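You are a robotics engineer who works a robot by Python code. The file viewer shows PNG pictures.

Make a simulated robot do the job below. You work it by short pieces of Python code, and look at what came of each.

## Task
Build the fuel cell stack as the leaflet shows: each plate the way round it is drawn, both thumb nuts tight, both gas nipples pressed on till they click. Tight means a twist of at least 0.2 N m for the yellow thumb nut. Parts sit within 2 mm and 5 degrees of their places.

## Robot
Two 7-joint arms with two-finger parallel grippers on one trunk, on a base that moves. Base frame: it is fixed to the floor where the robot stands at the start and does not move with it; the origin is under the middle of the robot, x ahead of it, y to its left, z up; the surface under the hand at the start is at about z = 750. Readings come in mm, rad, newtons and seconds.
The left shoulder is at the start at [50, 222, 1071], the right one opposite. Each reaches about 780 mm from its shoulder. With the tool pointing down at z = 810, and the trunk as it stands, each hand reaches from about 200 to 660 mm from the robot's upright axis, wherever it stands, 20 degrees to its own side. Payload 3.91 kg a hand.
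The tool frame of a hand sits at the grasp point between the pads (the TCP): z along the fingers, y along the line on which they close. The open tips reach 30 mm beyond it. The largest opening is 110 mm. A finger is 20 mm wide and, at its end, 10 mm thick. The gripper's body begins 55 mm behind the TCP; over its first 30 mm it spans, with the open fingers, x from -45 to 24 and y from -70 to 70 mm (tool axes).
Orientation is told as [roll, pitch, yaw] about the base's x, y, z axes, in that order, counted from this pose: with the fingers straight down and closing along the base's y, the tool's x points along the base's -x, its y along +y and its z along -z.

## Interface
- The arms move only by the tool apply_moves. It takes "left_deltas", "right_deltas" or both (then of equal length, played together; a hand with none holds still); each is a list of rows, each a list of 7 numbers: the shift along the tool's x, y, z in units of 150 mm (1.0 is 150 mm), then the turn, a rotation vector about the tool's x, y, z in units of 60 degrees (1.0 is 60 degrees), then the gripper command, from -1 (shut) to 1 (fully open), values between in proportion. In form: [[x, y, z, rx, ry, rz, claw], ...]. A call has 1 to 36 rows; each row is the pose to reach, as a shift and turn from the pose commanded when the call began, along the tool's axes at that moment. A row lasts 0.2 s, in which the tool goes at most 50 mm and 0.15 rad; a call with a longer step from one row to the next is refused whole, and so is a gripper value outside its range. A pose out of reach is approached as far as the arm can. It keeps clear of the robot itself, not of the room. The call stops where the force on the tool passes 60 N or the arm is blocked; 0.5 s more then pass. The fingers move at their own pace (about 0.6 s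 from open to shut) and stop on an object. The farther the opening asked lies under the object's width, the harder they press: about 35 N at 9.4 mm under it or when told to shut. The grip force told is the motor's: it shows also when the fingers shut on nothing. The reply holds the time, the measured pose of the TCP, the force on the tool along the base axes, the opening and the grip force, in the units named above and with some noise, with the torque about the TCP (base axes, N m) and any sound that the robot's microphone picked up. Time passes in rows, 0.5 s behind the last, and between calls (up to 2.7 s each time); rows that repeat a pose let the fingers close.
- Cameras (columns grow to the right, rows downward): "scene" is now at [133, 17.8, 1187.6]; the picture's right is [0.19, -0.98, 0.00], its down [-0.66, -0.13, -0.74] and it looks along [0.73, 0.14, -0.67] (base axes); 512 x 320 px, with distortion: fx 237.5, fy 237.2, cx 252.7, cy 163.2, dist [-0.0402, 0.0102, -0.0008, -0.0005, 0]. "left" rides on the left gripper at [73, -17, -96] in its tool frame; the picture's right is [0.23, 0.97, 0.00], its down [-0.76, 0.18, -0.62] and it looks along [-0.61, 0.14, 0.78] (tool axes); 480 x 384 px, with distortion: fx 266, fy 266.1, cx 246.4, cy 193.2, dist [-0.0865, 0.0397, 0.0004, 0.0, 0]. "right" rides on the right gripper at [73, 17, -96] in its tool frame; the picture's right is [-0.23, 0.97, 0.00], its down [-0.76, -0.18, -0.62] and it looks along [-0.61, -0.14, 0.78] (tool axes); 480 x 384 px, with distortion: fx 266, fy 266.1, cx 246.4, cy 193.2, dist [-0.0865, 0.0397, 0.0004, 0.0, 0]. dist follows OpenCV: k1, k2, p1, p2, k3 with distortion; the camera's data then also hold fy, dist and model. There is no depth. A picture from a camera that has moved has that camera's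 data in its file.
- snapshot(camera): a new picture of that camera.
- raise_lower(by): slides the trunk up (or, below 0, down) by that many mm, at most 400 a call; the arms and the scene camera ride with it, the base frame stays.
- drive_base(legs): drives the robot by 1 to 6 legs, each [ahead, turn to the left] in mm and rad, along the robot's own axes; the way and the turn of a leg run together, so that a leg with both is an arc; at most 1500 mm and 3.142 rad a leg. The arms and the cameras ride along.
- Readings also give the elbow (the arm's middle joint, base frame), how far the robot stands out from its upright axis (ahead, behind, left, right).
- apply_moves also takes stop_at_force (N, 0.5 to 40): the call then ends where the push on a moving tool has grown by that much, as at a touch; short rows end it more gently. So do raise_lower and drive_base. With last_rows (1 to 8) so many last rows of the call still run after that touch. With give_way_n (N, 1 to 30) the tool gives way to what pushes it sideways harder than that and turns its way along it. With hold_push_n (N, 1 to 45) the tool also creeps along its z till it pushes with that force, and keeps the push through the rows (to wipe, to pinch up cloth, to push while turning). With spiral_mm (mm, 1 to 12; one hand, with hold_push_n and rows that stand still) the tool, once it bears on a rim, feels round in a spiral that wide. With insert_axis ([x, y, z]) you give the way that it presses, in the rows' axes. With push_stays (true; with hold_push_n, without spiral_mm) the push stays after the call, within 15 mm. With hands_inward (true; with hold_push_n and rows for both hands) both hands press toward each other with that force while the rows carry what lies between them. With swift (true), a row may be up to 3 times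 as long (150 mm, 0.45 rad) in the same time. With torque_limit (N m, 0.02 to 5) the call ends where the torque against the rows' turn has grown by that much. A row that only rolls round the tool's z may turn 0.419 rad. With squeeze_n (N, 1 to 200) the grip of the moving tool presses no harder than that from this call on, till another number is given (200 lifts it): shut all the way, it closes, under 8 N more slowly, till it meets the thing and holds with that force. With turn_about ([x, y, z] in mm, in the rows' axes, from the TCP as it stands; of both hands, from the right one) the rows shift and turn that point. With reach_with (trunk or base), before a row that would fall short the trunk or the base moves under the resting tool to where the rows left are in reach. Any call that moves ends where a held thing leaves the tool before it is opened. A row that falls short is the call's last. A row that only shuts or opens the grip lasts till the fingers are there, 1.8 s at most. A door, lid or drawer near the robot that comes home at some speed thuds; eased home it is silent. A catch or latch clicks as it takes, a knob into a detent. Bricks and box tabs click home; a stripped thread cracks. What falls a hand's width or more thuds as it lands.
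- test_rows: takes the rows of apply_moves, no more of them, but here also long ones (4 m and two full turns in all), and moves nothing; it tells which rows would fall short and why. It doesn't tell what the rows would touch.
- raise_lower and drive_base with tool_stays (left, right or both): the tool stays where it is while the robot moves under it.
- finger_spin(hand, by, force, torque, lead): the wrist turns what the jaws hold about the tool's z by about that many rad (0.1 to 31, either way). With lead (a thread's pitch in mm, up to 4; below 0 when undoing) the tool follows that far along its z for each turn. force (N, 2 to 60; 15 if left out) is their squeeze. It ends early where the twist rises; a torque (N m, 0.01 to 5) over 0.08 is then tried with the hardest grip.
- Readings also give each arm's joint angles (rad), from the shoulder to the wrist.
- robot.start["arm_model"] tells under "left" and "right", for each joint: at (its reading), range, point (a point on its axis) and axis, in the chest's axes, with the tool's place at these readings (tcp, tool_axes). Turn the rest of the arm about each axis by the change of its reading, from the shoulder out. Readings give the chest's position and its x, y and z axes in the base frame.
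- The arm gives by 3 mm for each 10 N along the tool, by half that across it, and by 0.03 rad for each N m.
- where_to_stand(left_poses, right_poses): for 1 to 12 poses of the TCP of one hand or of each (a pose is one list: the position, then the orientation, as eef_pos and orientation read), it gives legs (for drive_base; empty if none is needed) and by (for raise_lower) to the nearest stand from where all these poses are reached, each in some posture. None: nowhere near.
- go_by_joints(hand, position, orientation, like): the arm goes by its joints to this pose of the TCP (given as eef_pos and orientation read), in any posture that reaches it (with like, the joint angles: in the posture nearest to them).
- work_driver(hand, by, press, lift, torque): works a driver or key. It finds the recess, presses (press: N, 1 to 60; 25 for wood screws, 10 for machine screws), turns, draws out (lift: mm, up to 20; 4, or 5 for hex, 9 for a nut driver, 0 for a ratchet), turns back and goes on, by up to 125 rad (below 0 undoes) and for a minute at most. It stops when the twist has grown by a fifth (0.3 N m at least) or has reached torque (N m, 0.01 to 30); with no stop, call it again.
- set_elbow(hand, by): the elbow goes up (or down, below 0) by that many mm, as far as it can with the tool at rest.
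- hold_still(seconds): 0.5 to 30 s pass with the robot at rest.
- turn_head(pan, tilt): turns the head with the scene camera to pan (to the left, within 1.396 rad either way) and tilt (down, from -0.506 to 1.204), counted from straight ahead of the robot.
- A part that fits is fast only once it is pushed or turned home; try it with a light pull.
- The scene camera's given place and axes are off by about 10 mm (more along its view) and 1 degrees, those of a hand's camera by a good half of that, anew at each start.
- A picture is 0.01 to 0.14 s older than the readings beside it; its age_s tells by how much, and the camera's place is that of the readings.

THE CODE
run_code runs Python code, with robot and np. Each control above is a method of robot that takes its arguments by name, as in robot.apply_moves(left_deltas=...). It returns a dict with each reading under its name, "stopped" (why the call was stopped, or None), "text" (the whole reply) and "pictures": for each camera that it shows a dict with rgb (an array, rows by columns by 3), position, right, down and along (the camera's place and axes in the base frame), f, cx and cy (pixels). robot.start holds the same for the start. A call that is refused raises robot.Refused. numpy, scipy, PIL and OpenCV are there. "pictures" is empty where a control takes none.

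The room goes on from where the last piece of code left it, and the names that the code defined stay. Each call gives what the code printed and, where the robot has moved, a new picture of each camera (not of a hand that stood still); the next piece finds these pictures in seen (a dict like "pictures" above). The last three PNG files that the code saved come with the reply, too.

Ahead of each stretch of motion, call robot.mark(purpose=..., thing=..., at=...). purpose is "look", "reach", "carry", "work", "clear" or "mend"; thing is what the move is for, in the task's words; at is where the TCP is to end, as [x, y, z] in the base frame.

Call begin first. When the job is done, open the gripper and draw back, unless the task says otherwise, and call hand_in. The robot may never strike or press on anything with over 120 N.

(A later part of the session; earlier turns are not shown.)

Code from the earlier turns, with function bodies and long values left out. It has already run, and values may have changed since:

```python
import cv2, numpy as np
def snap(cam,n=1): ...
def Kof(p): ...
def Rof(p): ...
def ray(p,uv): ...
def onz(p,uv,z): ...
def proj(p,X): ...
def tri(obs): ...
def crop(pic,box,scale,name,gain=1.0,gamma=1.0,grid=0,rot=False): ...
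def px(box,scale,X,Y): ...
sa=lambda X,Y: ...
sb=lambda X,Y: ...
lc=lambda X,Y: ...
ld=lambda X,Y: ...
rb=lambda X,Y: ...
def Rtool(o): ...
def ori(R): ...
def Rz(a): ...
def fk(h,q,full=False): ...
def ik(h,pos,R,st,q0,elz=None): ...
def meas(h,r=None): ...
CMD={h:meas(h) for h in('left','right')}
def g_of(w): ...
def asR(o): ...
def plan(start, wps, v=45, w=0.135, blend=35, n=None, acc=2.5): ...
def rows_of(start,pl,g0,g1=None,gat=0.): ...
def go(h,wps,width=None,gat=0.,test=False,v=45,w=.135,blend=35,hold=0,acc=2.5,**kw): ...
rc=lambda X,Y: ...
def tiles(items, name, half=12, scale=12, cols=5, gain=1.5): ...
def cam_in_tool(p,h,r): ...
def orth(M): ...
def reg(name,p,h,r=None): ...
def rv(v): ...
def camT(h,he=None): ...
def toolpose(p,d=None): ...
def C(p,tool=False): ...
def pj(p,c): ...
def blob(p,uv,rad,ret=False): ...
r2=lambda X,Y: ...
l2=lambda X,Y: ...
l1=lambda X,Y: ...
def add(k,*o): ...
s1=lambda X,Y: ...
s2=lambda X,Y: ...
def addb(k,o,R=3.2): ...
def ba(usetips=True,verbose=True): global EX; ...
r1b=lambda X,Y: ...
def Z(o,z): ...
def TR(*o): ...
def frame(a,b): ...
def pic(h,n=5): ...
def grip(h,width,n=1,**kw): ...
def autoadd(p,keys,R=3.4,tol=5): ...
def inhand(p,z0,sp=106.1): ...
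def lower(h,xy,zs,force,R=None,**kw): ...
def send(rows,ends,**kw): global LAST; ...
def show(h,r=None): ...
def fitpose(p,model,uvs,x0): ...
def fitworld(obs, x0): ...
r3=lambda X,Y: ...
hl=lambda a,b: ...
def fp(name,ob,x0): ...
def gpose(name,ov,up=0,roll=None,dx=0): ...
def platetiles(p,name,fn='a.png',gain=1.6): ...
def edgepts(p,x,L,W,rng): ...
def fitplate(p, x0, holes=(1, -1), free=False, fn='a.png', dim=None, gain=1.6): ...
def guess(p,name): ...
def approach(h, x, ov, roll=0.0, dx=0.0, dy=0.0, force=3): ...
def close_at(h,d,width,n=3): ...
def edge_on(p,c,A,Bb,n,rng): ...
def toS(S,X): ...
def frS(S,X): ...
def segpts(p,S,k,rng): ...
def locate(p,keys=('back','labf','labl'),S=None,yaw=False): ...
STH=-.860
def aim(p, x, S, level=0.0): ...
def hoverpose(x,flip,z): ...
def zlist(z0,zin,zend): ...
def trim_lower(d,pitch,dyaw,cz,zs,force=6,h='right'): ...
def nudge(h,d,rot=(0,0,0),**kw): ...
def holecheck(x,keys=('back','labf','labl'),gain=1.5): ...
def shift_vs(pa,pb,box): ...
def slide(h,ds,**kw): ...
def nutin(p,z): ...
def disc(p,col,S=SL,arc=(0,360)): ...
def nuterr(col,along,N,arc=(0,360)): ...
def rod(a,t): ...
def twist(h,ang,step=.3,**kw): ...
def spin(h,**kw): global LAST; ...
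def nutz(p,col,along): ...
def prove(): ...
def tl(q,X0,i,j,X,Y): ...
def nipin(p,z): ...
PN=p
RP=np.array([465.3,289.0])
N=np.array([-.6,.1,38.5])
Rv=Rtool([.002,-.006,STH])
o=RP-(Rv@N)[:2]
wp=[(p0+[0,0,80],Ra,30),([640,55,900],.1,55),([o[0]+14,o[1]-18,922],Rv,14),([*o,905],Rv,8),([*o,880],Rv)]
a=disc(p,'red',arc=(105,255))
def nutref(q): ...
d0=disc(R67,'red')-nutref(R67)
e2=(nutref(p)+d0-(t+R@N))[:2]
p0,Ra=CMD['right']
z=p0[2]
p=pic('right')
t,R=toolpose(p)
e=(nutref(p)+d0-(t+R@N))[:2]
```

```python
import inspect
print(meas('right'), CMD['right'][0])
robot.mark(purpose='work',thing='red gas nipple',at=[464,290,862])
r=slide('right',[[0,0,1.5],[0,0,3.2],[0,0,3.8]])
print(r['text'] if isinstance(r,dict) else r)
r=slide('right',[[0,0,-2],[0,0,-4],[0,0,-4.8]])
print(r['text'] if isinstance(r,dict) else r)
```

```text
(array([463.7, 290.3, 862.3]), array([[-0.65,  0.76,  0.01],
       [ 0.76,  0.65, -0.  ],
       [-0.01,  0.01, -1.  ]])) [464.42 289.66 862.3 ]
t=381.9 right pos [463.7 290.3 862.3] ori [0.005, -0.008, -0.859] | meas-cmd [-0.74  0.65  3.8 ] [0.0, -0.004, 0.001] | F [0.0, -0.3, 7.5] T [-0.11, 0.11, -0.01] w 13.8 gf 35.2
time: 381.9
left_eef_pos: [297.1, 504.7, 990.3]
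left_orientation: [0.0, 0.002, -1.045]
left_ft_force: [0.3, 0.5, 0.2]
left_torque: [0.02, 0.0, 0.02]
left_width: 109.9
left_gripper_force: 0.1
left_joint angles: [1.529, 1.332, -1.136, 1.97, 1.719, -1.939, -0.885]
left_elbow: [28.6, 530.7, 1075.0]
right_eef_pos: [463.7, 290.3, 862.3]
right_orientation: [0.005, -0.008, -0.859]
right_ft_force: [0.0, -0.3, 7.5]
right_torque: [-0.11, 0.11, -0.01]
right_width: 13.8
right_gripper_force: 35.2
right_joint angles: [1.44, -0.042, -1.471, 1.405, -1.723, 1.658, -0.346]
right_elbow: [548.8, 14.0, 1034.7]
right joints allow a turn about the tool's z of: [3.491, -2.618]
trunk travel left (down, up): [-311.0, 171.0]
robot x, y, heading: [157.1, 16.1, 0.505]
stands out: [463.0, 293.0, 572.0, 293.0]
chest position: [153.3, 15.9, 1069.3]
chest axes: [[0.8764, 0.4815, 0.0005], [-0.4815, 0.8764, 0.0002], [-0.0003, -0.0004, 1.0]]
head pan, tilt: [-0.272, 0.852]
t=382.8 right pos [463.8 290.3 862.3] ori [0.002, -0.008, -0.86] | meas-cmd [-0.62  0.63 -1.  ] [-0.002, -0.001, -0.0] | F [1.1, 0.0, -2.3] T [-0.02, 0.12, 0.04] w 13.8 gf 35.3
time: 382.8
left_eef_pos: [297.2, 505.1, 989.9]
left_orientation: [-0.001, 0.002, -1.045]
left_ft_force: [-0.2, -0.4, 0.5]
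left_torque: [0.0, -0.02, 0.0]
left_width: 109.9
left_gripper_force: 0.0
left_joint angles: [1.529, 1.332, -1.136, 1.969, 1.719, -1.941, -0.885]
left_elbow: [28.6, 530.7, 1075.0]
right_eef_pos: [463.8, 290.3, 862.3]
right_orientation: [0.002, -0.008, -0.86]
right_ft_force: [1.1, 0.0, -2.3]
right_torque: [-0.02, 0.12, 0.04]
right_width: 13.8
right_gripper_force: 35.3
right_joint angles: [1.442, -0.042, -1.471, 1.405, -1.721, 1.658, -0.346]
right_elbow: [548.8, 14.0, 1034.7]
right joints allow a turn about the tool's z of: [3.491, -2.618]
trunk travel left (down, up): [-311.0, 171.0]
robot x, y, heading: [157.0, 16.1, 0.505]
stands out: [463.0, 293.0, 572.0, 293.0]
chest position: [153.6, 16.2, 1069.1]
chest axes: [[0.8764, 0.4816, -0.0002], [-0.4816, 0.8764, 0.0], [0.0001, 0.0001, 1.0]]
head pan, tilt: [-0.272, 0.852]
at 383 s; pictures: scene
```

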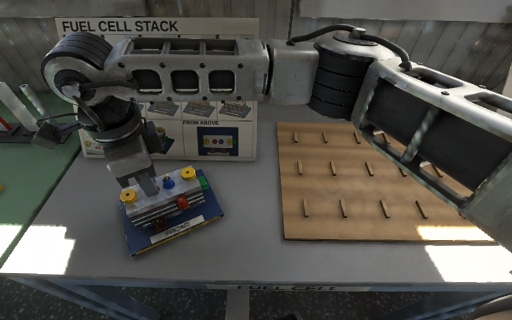

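```python
r=slide('right',[[0,0,-0.7]])
p=meas('right')[0]
print(p, r['right_ft_force'])
if p[2]<862.9 and r['right_ft_force'][2]<-2.5:
    robot.mark(purpose='clear',thing='red gas nipple',at=[540,-60,980])
    grip('right',32)
    x,y=CMD['right'][0][:2]
    r=go('right',[([x,y,935],STH,20),([540,-60,980],-.6)],width=110,gat=.4)
    print(r.get('stopped') if isinstance(r,dict) else r)
    q=pic('scene');crop(q,(100,140,240,260),8,'b.png',gain=1.5)
    crop(q,(40,10,270,170),5,'c.png',gain=1.3)
```

```text
t=383.2 right pos [463.8 290.3 862.3] ori [0.002, -0.008, -0.859] | meas-cmd [-0.61  0.63 -1.7 ] [-0.002, -0.001, 0.001] | F [-1.8, 0.1, -4.8] T [0.01, 0.14, -0.05] w 13.8 gf 34.9
[463.8 290.3 862.3] [-1.8, 0.1, -4.8]
t=384.2 right pos [463.9 290.4 862.4] ori [0.002, -0.008, -0.86] | meas-cmd [-0.51  0.73 -1.6 ] [-0.002, -0.001, -0.0] | F [0.1, 0.0, -0.4] T [-0.01, -0.02, 0.0] w 31.7 gf 0.1
t=387.0 right pos [539.6 -59.3 982.7] ori [0.001, 0.002, -0.602] | meas-cmd [-0.4  0.7  2.7] [0.002, 0.001, -0.002] | F [-1.3, -0.7, 0.2] T [0.02, 0.0, -0.01] w 110.4 gf 0.1
None
at 387 s; pictures: scene, right, b.png, c.png
```

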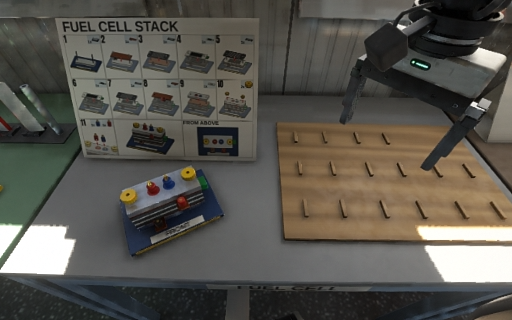

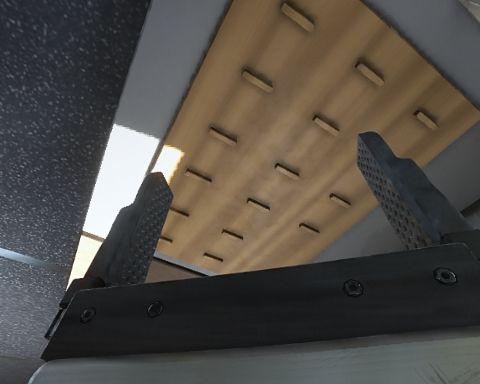

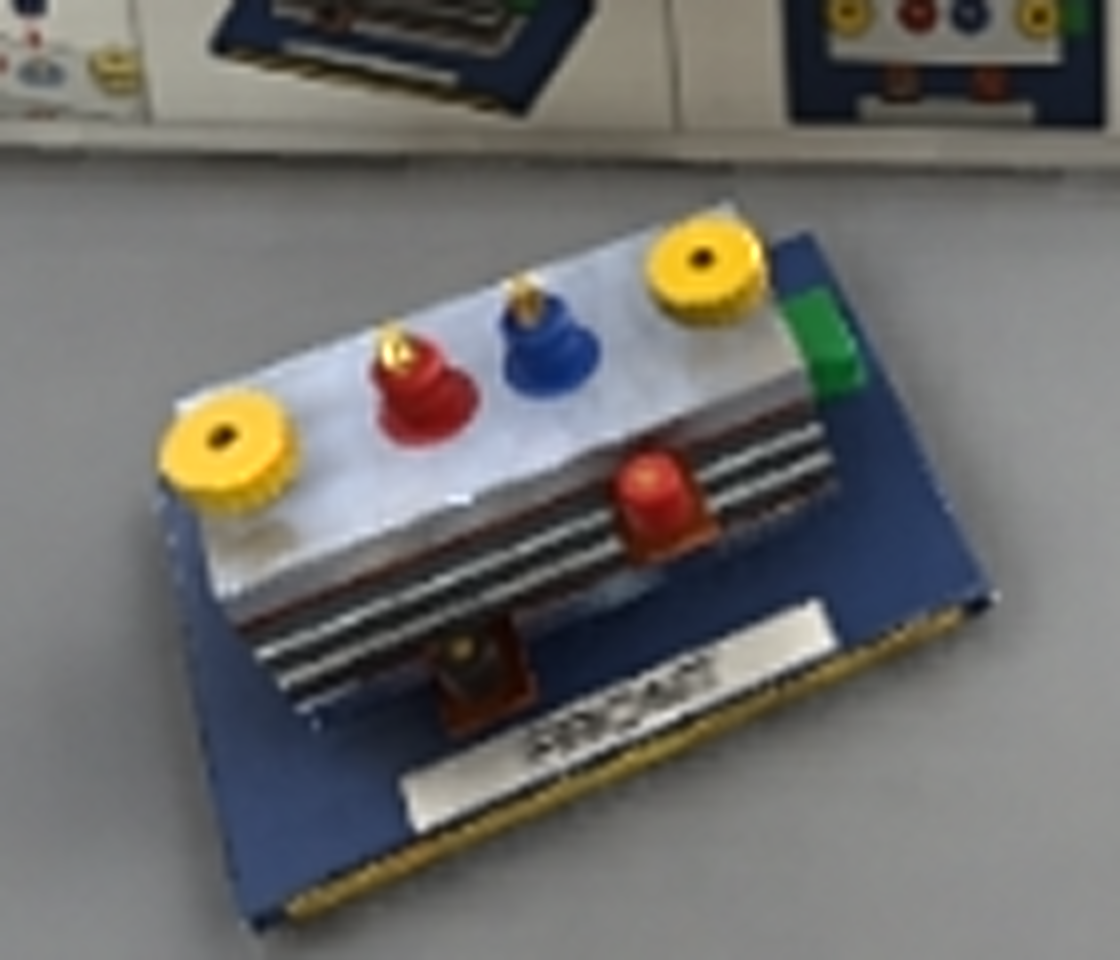

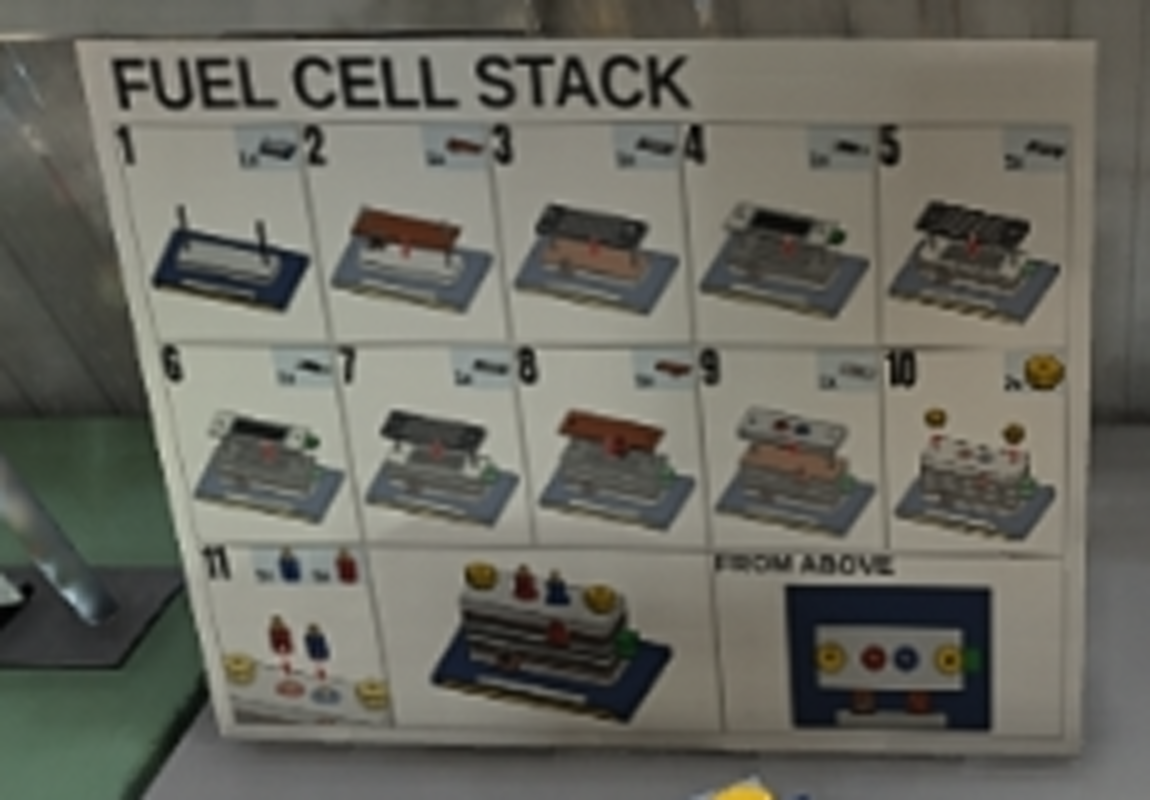

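Request:
hand_in()

```text
Handed in.
```

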